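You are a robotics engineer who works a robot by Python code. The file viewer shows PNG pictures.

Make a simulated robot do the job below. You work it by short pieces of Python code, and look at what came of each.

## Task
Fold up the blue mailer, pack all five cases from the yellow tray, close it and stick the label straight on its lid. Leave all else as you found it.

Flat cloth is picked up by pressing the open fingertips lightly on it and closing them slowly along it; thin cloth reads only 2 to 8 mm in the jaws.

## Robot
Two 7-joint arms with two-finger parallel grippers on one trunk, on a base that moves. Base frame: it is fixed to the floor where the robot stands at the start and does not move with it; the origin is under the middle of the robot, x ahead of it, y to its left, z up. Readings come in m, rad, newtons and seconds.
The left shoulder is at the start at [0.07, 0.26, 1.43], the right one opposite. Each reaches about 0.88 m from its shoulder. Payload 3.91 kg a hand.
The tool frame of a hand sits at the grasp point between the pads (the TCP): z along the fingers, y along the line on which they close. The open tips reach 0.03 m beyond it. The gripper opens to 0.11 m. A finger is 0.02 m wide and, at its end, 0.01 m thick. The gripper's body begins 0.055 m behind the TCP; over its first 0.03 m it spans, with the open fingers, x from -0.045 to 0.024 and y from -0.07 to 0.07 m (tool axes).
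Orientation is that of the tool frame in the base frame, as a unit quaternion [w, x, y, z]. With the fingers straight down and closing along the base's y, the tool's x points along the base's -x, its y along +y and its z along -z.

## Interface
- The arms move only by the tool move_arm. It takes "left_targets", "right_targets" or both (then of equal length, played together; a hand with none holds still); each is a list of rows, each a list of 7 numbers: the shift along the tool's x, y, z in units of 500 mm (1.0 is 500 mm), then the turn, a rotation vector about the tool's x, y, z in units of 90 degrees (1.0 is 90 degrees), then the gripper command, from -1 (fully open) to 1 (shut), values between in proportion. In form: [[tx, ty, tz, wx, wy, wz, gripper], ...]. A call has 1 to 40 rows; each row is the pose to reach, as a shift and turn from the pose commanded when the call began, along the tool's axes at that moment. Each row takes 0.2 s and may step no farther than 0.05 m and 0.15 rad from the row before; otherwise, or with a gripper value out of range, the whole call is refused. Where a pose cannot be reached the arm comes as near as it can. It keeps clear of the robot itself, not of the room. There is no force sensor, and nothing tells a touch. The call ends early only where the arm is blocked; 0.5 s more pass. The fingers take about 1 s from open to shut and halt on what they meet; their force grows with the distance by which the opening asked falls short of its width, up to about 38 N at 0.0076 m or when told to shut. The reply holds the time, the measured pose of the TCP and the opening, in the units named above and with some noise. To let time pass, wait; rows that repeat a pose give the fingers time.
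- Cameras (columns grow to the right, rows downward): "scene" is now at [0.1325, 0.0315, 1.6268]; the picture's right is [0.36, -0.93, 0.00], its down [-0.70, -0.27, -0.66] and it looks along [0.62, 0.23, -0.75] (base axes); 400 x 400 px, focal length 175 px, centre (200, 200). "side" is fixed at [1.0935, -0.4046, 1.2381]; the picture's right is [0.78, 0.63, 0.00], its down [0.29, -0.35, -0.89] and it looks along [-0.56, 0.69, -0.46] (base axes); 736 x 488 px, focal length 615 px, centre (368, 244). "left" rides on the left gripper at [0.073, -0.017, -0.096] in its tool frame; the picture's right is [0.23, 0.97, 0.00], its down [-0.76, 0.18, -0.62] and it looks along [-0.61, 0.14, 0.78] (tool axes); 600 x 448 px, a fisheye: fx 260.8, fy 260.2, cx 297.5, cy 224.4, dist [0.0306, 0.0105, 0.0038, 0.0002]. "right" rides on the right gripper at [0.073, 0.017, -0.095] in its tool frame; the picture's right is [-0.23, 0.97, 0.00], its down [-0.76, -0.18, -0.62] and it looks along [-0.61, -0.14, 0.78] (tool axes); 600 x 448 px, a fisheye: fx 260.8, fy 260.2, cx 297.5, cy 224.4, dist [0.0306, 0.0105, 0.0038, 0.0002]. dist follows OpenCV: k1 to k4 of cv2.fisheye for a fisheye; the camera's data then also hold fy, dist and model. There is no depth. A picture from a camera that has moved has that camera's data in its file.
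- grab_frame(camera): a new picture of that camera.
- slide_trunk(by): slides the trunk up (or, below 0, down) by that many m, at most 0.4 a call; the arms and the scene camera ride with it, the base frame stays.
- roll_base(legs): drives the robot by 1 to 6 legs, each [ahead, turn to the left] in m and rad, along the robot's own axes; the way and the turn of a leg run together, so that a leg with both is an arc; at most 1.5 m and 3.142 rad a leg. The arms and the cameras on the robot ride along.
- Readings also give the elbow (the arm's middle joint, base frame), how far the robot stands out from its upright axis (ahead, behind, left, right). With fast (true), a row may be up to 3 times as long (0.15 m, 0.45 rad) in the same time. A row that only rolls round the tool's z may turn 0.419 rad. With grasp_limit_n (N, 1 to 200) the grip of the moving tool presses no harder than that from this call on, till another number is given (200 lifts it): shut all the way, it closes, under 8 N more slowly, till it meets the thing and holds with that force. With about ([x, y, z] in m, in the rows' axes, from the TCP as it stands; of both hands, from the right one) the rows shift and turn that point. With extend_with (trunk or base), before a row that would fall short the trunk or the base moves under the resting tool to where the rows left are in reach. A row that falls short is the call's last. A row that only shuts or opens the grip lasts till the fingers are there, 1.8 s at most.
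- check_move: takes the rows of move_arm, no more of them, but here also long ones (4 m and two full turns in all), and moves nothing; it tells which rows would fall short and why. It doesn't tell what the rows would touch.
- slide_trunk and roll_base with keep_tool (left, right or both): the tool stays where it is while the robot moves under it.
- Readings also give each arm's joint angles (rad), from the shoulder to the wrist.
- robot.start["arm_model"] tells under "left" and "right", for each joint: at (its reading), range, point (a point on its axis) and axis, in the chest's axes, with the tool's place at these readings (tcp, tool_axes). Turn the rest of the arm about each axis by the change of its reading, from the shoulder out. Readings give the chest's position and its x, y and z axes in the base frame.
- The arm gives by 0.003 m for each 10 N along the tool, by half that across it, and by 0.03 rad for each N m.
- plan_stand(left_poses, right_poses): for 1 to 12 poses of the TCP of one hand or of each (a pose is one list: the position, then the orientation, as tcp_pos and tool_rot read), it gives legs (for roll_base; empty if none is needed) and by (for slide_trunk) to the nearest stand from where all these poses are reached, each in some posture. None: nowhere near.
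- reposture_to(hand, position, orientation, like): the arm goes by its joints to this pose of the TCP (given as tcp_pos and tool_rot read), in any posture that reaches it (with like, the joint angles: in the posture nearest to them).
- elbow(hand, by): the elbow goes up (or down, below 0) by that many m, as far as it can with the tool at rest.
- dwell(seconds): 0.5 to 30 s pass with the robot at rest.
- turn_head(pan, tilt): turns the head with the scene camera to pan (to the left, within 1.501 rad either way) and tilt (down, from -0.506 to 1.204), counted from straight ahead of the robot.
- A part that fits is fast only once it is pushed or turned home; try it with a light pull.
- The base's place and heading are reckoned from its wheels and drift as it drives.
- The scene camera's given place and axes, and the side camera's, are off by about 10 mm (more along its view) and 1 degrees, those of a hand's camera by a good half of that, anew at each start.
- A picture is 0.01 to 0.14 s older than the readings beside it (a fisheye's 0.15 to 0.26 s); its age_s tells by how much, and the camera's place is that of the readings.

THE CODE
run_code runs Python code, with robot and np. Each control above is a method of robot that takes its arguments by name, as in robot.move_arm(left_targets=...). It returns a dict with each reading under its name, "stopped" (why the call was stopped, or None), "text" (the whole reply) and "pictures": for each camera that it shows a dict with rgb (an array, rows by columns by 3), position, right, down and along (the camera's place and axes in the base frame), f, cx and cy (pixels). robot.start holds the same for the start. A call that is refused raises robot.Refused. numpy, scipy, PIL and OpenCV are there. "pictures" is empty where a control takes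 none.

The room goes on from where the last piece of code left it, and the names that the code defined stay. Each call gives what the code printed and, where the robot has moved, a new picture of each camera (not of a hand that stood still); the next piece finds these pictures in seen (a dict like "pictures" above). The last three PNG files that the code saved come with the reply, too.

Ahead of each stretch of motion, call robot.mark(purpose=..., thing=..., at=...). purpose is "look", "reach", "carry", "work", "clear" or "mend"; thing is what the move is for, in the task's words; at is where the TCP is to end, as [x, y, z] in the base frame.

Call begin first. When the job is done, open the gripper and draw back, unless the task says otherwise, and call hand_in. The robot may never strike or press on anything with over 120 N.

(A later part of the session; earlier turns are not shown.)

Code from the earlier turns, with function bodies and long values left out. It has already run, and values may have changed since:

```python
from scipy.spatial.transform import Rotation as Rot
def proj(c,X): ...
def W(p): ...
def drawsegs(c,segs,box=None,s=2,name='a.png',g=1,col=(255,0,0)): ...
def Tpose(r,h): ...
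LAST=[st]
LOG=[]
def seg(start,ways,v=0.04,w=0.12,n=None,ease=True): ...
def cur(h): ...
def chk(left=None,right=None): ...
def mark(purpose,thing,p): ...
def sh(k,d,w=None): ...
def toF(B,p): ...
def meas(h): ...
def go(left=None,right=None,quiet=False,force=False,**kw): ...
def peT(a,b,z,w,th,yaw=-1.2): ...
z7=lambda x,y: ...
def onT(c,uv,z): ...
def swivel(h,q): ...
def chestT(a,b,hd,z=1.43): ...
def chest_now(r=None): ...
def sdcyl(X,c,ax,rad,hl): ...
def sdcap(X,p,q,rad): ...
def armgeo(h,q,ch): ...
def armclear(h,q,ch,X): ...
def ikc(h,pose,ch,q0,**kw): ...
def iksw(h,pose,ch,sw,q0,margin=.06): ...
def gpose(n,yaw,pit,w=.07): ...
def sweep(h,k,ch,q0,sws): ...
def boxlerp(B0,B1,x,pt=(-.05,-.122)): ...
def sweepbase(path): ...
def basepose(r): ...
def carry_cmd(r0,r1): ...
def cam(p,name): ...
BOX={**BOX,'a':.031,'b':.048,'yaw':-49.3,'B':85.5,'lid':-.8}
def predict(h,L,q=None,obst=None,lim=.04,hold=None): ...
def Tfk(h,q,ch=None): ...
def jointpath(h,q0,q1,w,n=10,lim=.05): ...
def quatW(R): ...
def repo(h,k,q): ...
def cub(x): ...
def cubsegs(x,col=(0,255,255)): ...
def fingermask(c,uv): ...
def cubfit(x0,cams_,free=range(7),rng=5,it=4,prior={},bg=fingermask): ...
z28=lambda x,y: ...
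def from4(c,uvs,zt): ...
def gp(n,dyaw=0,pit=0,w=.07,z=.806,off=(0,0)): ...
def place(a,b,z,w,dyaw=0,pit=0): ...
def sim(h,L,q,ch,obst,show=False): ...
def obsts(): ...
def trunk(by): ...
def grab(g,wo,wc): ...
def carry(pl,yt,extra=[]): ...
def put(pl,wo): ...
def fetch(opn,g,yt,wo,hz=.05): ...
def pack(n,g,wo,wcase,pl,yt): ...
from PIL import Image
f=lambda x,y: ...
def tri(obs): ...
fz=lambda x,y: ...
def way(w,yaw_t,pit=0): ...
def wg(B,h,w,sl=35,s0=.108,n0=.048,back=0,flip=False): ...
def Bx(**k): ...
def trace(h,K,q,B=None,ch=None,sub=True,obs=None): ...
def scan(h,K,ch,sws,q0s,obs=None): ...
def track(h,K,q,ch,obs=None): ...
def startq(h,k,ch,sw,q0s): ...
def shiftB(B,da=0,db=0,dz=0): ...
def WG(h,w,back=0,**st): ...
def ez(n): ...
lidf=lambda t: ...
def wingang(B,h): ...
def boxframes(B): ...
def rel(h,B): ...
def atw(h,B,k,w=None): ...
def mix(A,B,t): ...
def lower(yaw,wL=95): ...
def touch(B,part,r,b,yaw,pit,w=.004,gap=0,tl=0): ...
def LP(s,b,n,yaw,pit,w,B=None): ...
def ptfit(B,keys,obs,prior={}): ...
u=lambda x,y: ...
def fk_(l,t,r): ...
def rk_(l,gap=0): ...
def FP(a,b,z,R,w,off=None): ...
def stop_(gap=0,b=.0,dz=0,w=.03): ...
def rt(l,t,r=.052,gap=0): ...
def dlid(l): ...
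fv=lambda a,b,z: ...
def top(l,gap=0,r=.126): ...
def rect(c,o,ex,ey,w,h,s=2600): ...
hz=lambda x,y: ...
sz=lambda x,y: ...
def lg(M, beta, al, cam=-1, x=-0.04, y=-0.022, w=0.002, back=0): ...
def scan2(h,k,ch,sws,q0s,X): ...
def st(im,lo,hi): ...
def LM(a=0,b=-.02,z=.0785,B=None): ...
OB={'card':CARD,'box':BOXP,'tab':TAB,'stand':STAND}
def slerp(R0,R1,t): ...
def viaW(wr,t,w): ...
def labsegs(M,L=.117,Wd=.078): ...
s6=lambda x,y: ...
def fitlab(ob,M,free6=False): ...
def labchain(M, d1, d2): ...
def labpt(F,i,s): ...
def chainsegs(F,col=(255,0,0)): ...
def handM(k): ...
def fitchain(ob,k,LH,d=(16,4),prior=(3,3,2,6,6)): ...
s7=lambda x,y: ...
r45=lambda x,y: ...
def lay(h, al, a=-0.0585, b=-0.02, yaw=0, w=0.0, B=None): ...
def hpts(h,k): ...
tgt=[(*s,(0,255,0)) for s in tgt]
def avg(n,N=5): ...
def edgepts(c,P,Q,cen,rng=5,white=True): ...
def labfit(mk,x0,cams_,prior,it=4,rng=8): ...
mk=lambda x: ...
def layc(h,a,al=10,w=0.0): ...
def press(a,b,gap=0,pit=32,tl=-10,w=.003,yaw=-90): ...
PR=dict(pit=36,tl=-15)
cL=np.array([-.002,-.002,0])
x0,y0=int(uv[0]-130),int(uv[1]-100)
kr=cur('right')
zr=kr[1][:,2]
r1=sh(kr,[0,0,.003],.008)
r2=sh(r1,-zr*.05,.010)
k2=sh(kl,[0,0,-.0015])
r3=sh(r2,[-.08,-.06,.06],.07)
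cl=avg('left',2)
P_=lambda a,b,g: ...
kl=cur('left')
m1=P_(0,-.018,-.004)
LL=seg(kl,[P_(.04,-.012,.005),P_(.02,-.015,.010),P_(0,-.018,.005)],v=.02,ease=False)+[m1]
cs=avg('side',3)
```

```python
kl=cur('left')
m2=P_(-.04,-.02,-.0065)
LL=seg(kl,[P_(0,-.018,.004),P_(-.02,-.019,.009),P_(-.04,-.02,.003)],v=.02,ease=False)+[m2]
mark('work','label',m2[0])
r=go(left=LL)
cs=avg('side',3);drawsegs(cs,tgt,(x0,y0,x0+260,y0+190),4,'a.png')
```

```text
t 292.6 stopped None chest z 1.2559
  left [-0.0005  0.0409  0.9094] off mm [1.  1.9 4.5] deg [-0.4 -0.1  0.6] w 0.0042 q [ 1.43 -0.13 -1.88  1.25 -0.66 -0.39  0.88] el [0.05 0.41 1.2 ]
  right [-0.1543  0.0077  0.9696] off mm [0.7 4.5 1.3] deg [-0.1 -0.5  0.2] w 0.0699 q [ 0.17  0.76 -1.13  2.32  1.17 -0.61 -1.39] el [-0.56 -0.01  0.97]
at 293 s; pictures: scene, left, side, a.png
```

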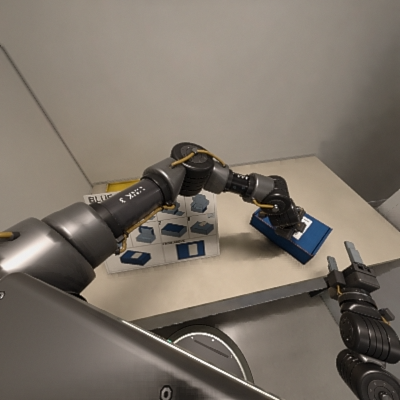

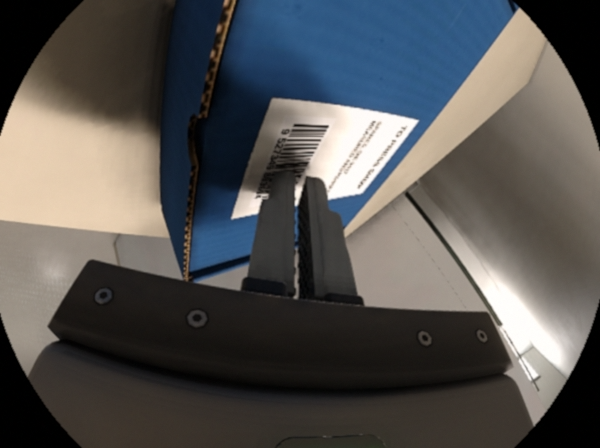

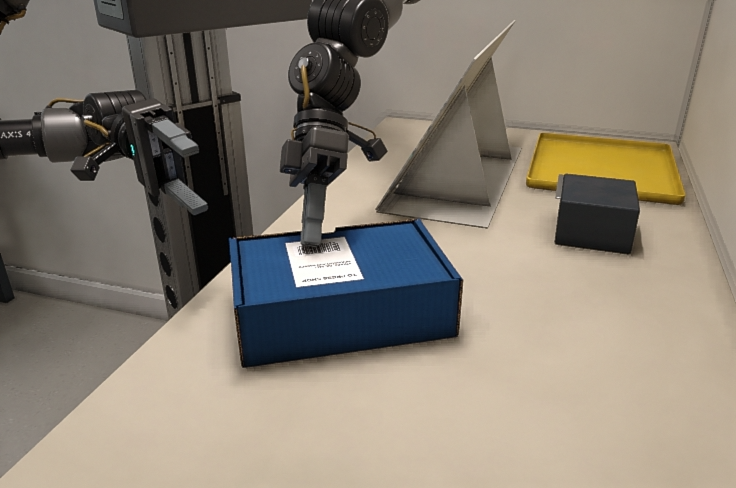

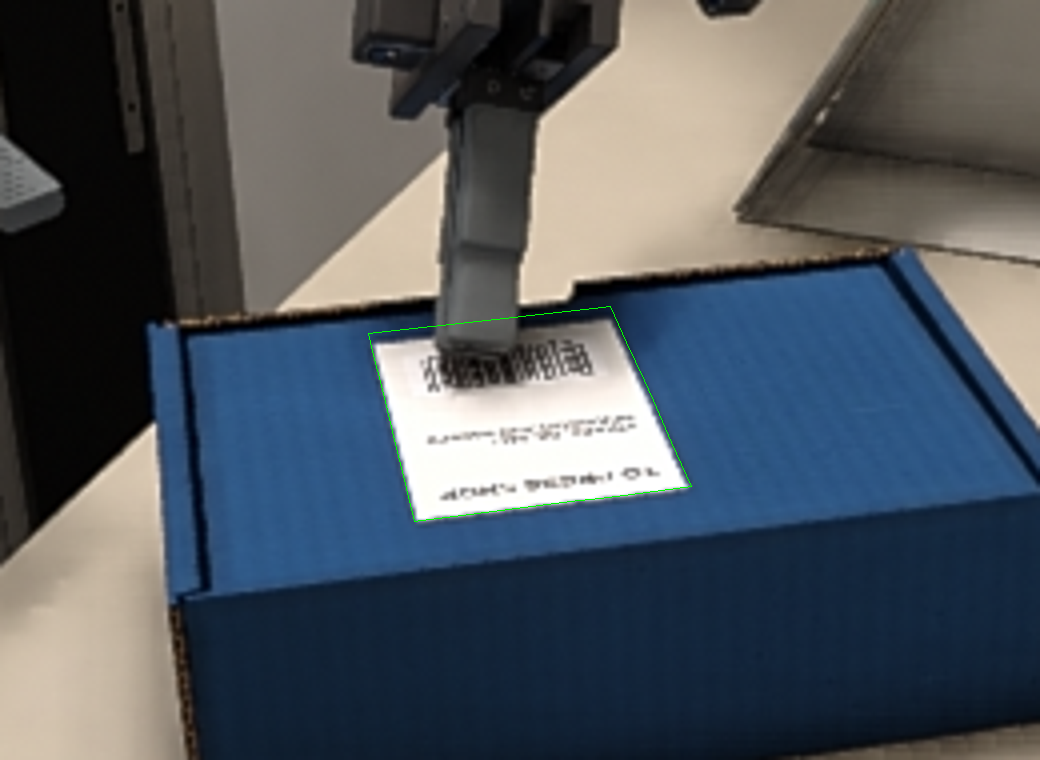

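```python
for r_,c_ in LOG[-10:]:
    p,R=Tpose(r_,'left');k=c_['left']
    print('%.1f'%r_['t'],np.round(toF(BOX,k[0]),4),'off',np.round((p-k[0])*1000,1),'rot',np.round(np.degrees(Rot.from_matrix(R@k[1].T).as_rotvec()),2),r_['left_gripper_width'],round(r_['chest position'][2],4))
```

```text
278.4 [0.0366 0.0514 0.2378] off [1.6 1.7 1.2] rot [0.16 0.18 0.61] 0.0047 1.2557
279.3 [0.0366 0.0514 0.2378] off [ 0.2  1.4 -0.2] rot [0.16 0.18 0.61] 0.0047 1.2559
280.7 [0.0366 0.0514 0.2378] off [2.2 2.5 1. ] rot [0.16 0.18 0.61] 0.0047 1.2564
284.3 [0.0366 0.0514 0.2378] off [2.4 2.4 1. ] rot [0.15 0.28 0.57] 0.0047 1.2539
286.2 [ 0.0309 -0.0108  0.1596] off [ 2.1  2.2 -0.2] rot [-0.07  0.13  0.43] 0.0047 1.2539
287.3 [ 0.0315 -0.0156  0.1076] off [0.5 0.4 2.2] rot [-0.05  0.09  0.28] 0.0041 1.2548
288.1 [ 0.0315 -0.0156  0.1061] off [0.4 0.5 3.4] rot [-0.15 -0.09  0.5 ] 0.0039 1.2547
290.1 [ 0.0315 -0.0156  0.1061] off [0.4 0.5 3.4] rot [-0.15 -0.09  0.5 ] 0.004 1.2545
291.4 [-0.0085 -0.0216  0.105 ] off [0.3 1.6 2.5] rot [-0.28 -0.2   0.59] 0.0039 1.255
292.6 [-0.0485 -0.0236  0.1019] off [1.  1.9 4.5] rot [-0.39 -0.07  0.64] 0.0042 1.2559
at 293 s; pictures: none, as the robot has not moved
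```

```python
kl=cur('left')
m3=P_(0,-.012,-.0065)
LL=seg(kl,[P_(-.04,-.02,.003),P_(-.02,-.016,.009),P_(0,-.012,.004)],v=.02,ease=False)+[m3]
mark('work','label',m3[0])
r=go(left=LL)
u1=sh(m3,[0,0,.035],.006)
for e in ([-.08,.16,1.10],[-.05,.12,1.10],[-.10,.20,1.14]):
    u2=(np.array(e),m3[1],.11)
    LU=seg(m3,[u1,u2],v=.04)
    print(e,len(LU));sim('left',LU,np.array(LAST[0]['left_joint angles']),chest_now(),{'card':OB['card'],'stand':OB['stand']});chk(left=LU)
```

```text
t 293.8 stopped None chest z 1.254
  left [0.0266 0.0112 0.9108] off mm [0.5 2.3 5.3] deg [-0.3 -0.   0.4] w 0.0037 q [ 1.43 -0.2  -1.9   1.04 -0.62 -0.25  0.81] el [0.03 0.39 1.19]
  right [-0.1543  0.0082  0.9698] off mm [0.7 5.  1.5] deg [-0.1 -0.5  0.2] w 0.0699 q [ 0.18  0.76 -1.13  2.32  1.18 -0.62 -1.4 ] el [-0.57 -0.01  0.97]
[-0.08, 0.16, 1.1] 9
arm (np.float64(0.101), 'el', [0.03, 0.01, 0.93]) err 0.0000 qmargin 0.21 sw 116 [ 1.8  0.  -1.6  2.  -1.1 -0.4  1.6] []
check: every row is in reach
[-0.05, 0.12, 1.1] 8
arm (np.float64(0.101), 'el', [0.03, 0.01, 0.93]) err 0.0000 qmargin 0.21 sw 113 [ 1.8  0.  -1.6  1.8 -1.1 -0.4  1.4] []
check: every row is in reach
[-0.1, 0.2, 1.14] 11
arm (np.float64(0.101), 'el', [0.03, 0.01, 0.93]) err 0.0000 qmargin 0.21 sw 118 [ 2.   0.  -1.6  2.2 -1.2 -0.3  1.8] []
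check: every row is in reach
at 294 s; pictures: scene, left, side
```

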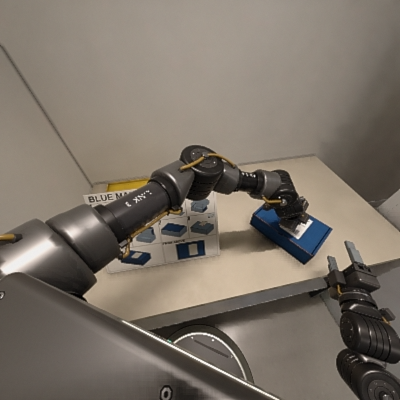

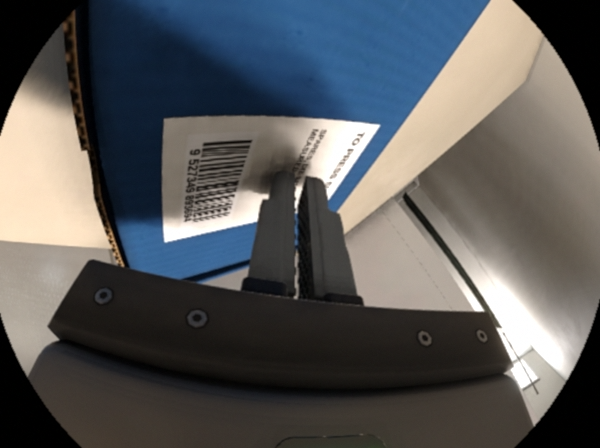

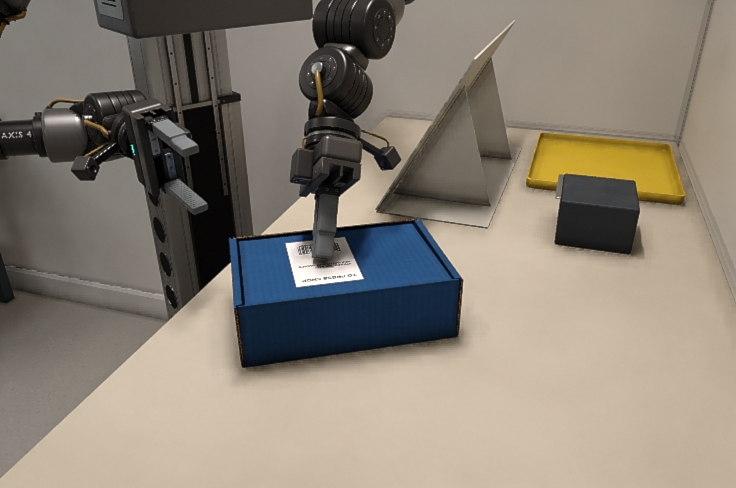

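```python
u2=(np.array([-.06,.14,1.09]),m3[1],.11)
LU=seg(cur('left'),[u1,u2],v=.04)
kr=cur('right');LR=seg(kr,[sh(kr,[0,0,0],.11)],n=3)
mark('clear','blue mailer',u2[0])
r=go(left=LU,right=LR)
cs=avg('side',5);drawsegs(cs,[],(x0-10,y0,x0+290,y0+220),4,'a.png')
cl=avg('left',4);drawsegs(cl,[],None,1.8,'b.png')
cc=avg('scene',4);drawsegs(cc,[],(60,130,400,320),3.5,'c.png')
```

```text
t 296.1 stopped None chest z 1.2583
  left [-0.058   0.1417  1.0915] off mm [2.  1.7 1.5] deg [ 0.3 -0.1  0.7] w 0.1097 q [ 1.79  0.02 -1.64  1.93 -1.12 -0.41  1.5 ] el [0.08 0.46 1.34]
  right [-0.1532  0.0064  0.968 ] off mm [ 1.8  3.2 -0.3] deg [-0.1 -0.4  0.2] w 0.1099 q [ 0.17  0.76 -1.13  2.31  1.17 -0.61 -1.39] el [-0.56 -0.01  0.97]
at 296 s; pictures: scene, right, left, side, a.png, b.png, c.png
```

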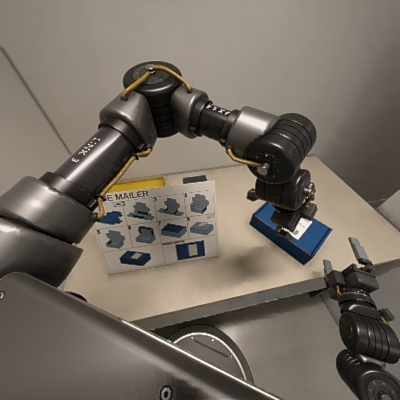

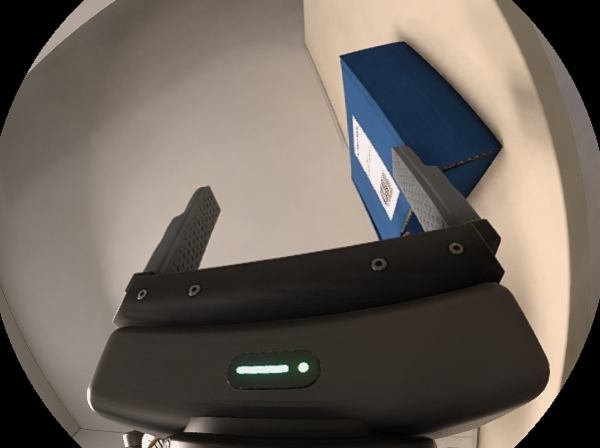

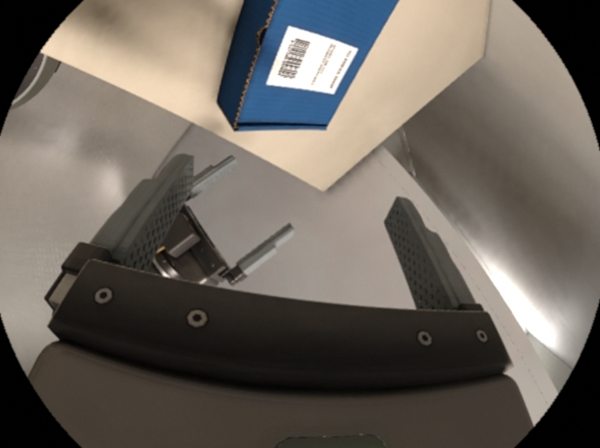

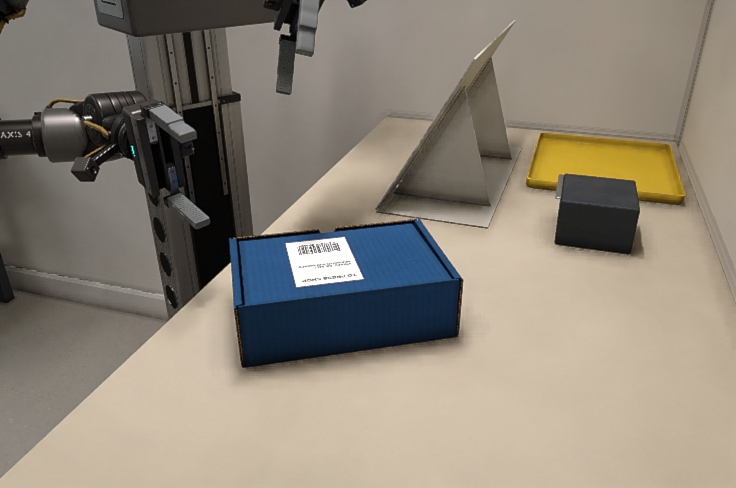

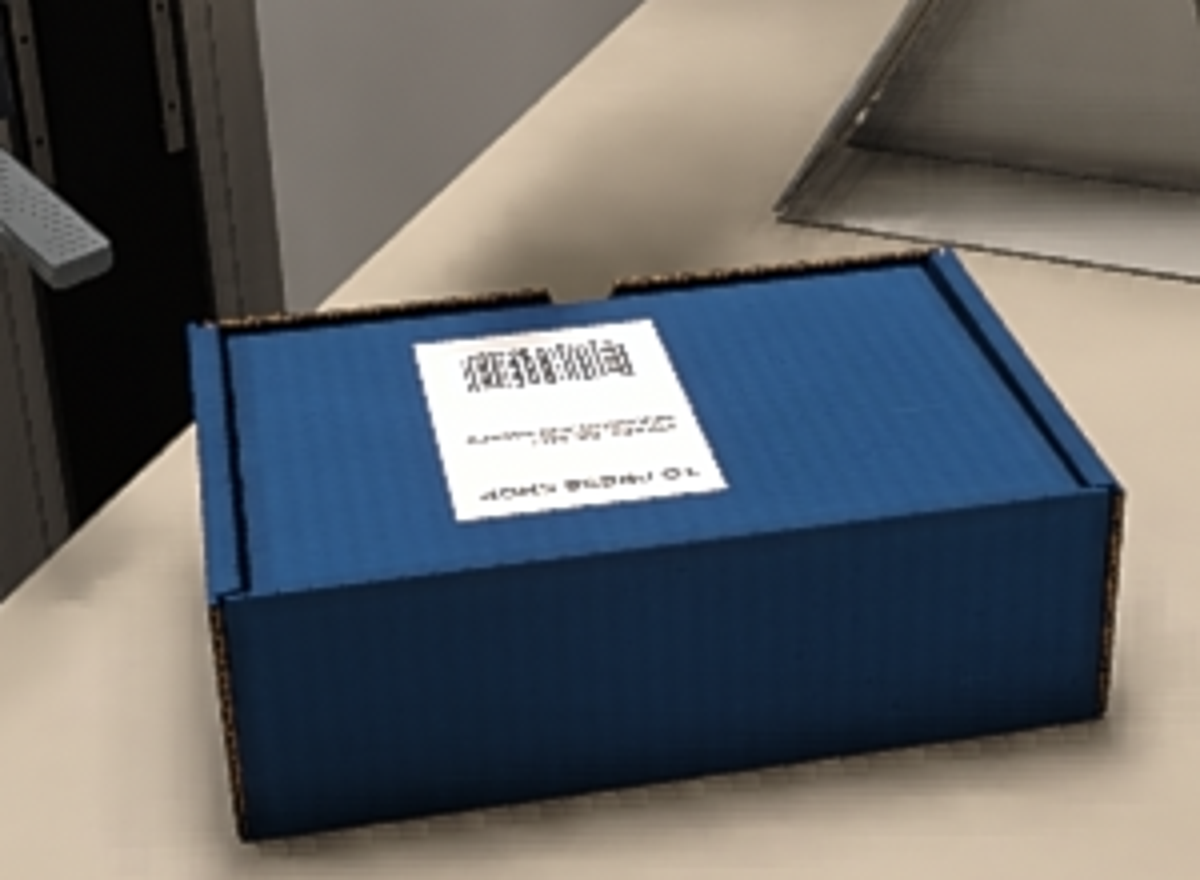

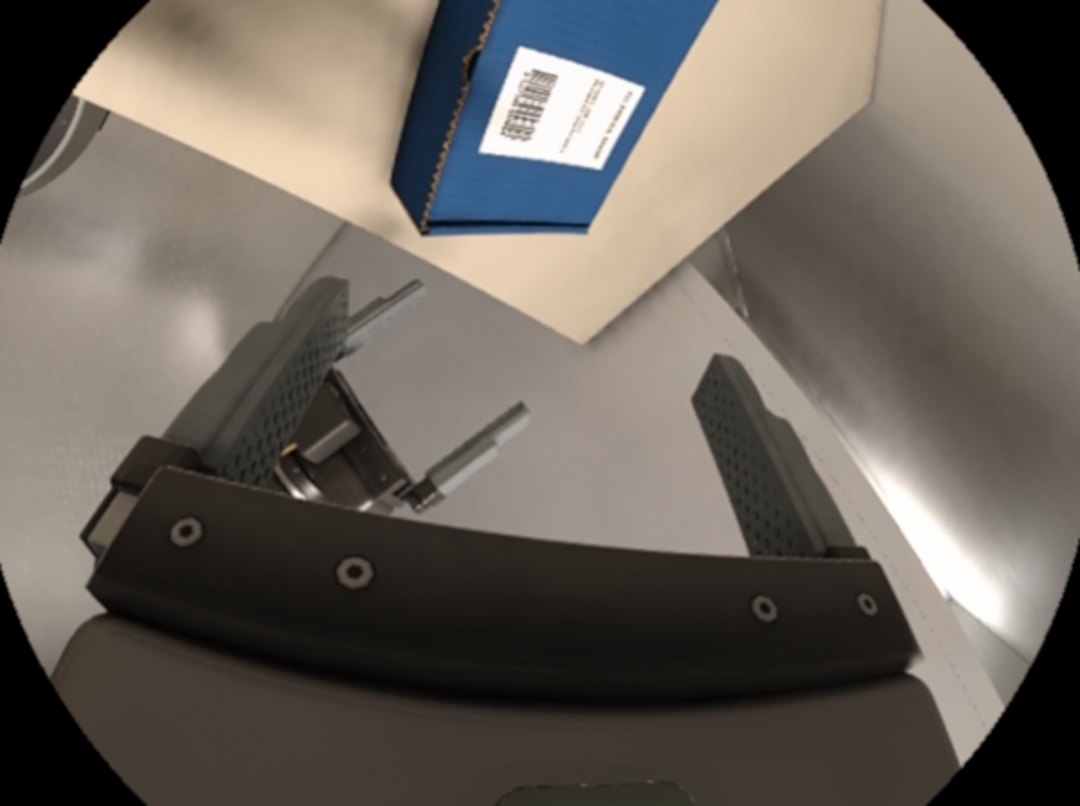

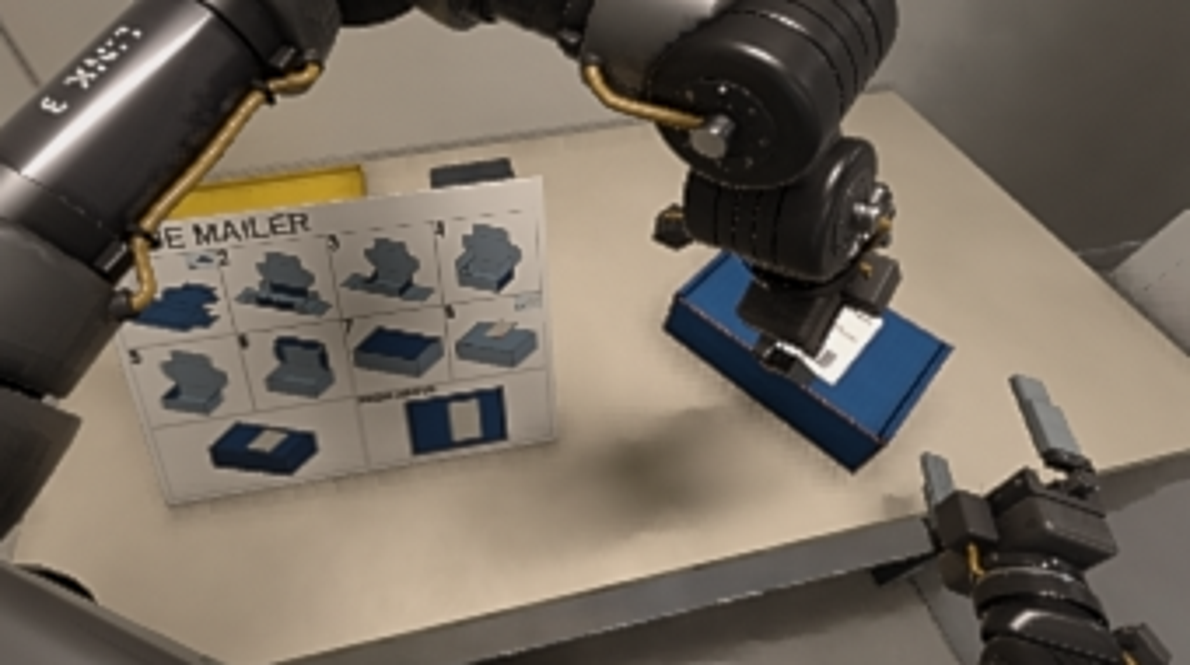

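```python
import cv2
def rect(c,s=4000):
    A=np.arange(.11,-.11,-1/s);Bb=np.arange(.16,-.16,-1/s)
    aa,bb=np.meshgrid(A,Bb,indexing='ij');zz=.0785-.004*(.08-aa)/.16
    M=boxframes(BOX)['floor'];P=np.c_[aa.ravel(),bb.ravel(),zz.ravel()]@M[:3,:3].T+M[:3,3]
    o=W(np.zeros(3));J=np.array([W(e)-o for e in np.eye(3)])
    uv=proj(c,P@J+o).reshape(*aa.shape,2).astype(np.float32)
    return cv2.remap(c['rgb'],uv[...,0],uv[...,1],cv2.INTER_CUBIC),A,Bb
for c,n in((cs,'a.png'),(cl,'b.png')):
    im,A,Bb=rect(c);Image.fromarray(im).save(n)
    m=((im.min(2)>185)).astype(np.uint8);m[:120]=0;m[-120:]=0;m[:,:400]=0;m[:,-250:]=0
    cn=max(cv2.findContours(m,cv2.RETR_EXTERNAL,cv2.CHAIN_APPROX_NONE)[0],key=cv2.contourArea)
    (u,v),(w_,h_),an=cv2.minAreaRect(cn)
    print(n,'centre a %.4f b %.4f'%(A[int(v)],Bb[int(u)]),'size %.4f %.4f'%(w_/4000,h_/4000),'angle %.2f'%((an+45)%90-45))
    blue=(im[...,2].astype(int)-im[...,0]>15)
    cols=np.arange(420,1050,10);top=[np.argmax(blue[:,k]) for k in cols]
    if n=='b.png': print('hinge edge angle %.2f'%np.degrees(np.arctan(np.polyfit(cols,top,1)[0])))
    else:
        g=cv2.GaussianBlur(im[...,2].astype(float),(0,0),3);top=[80+np.argmax(np.diff(g[80:150,k])) for k in cols];print('hinge edge angle %.2f'%np.degrees(np.arctan(np.polyfit(cols,top,1)[0])))
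s0=robot.start['pictures']['side']['rgb'] if 'side' in robot.start['pictures'] else None
if s0 is not None: Image.fromarray(np.vstack([s0,cs['rgb']])).save('c.png')
```

```text
a.png centre a 0.0027 b -0.0208 size 0.0760 0.1145 angle 0.25
hinge edge angle 0.53
b.png centre a 0.0007 b -0.0215 size 0.0767 0.1155 angle 0.15
hinge edge angle 0.17
at 296 s; pictures: a.png, b.png, c.png
```

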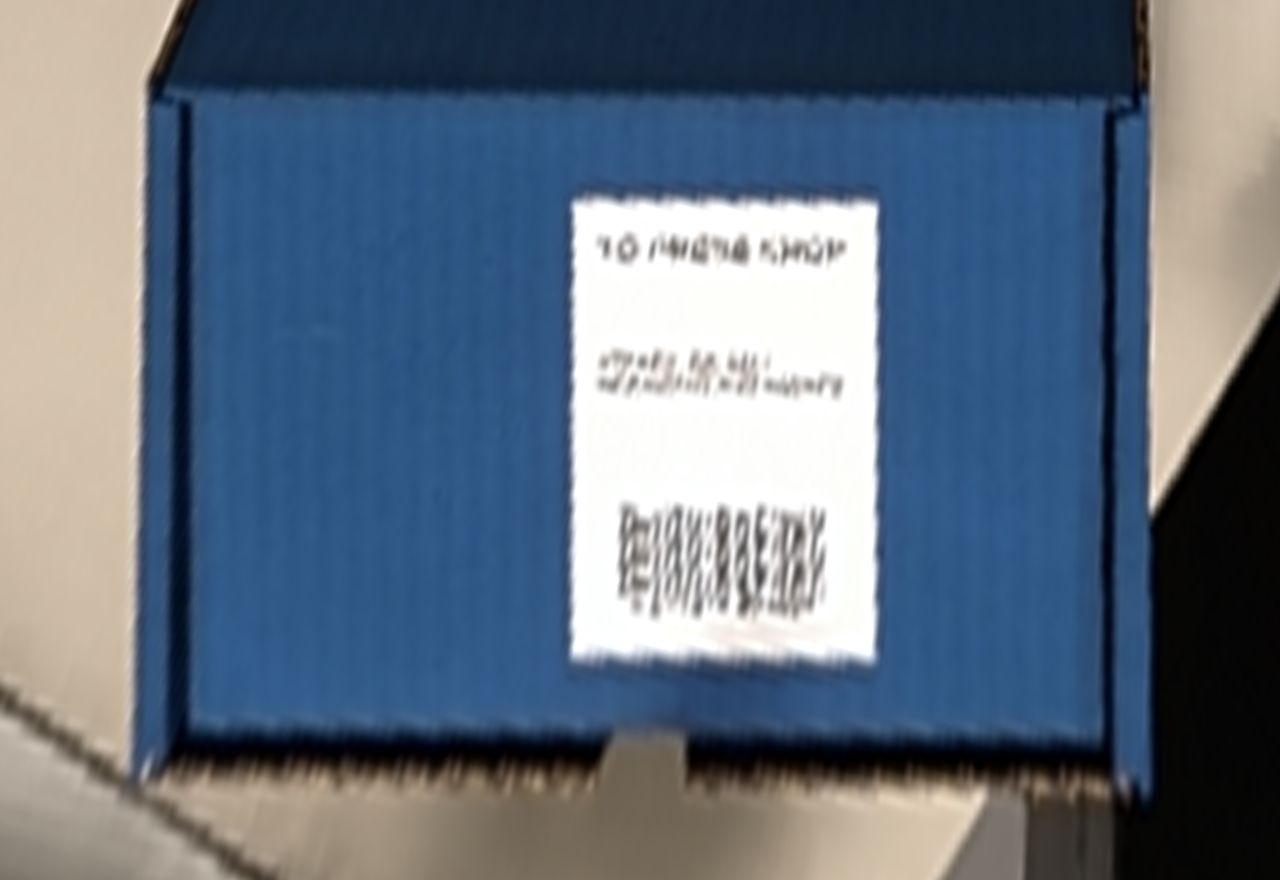

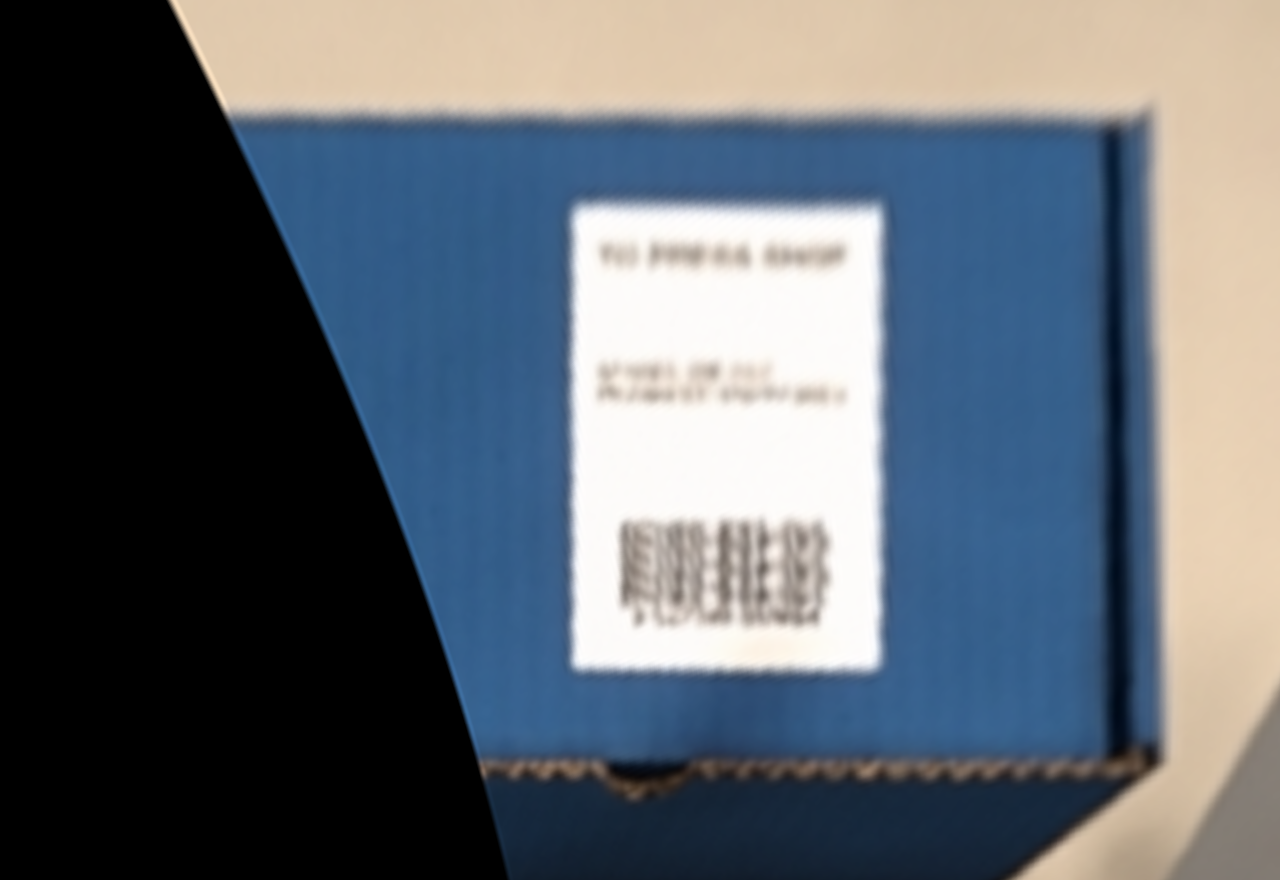

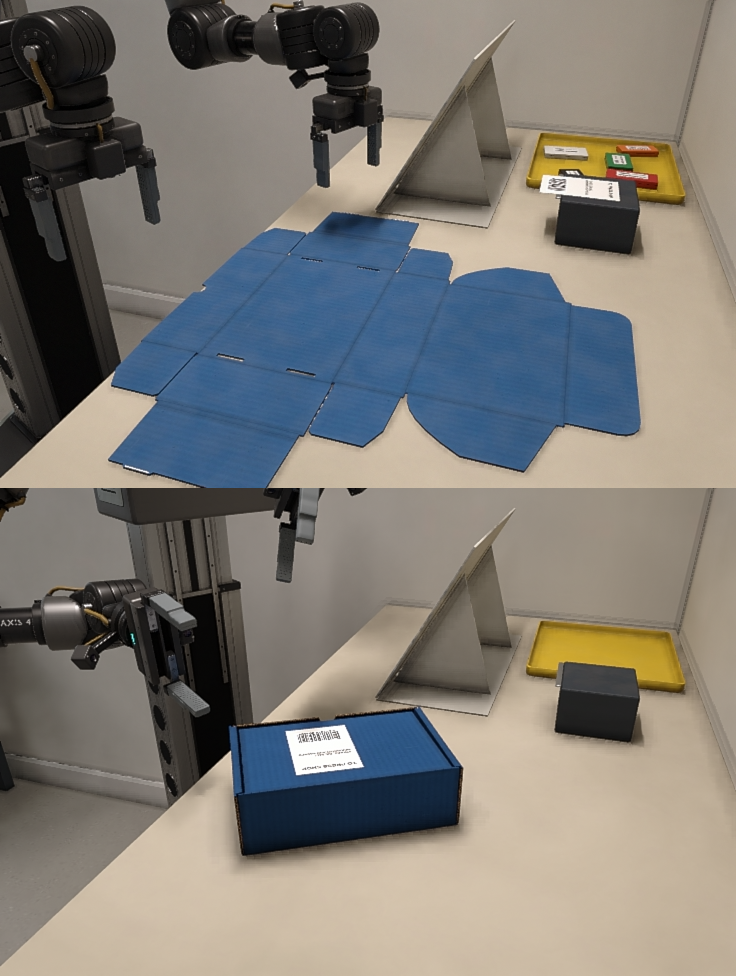

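Request:
hand_in()

```text
Handed in.
```

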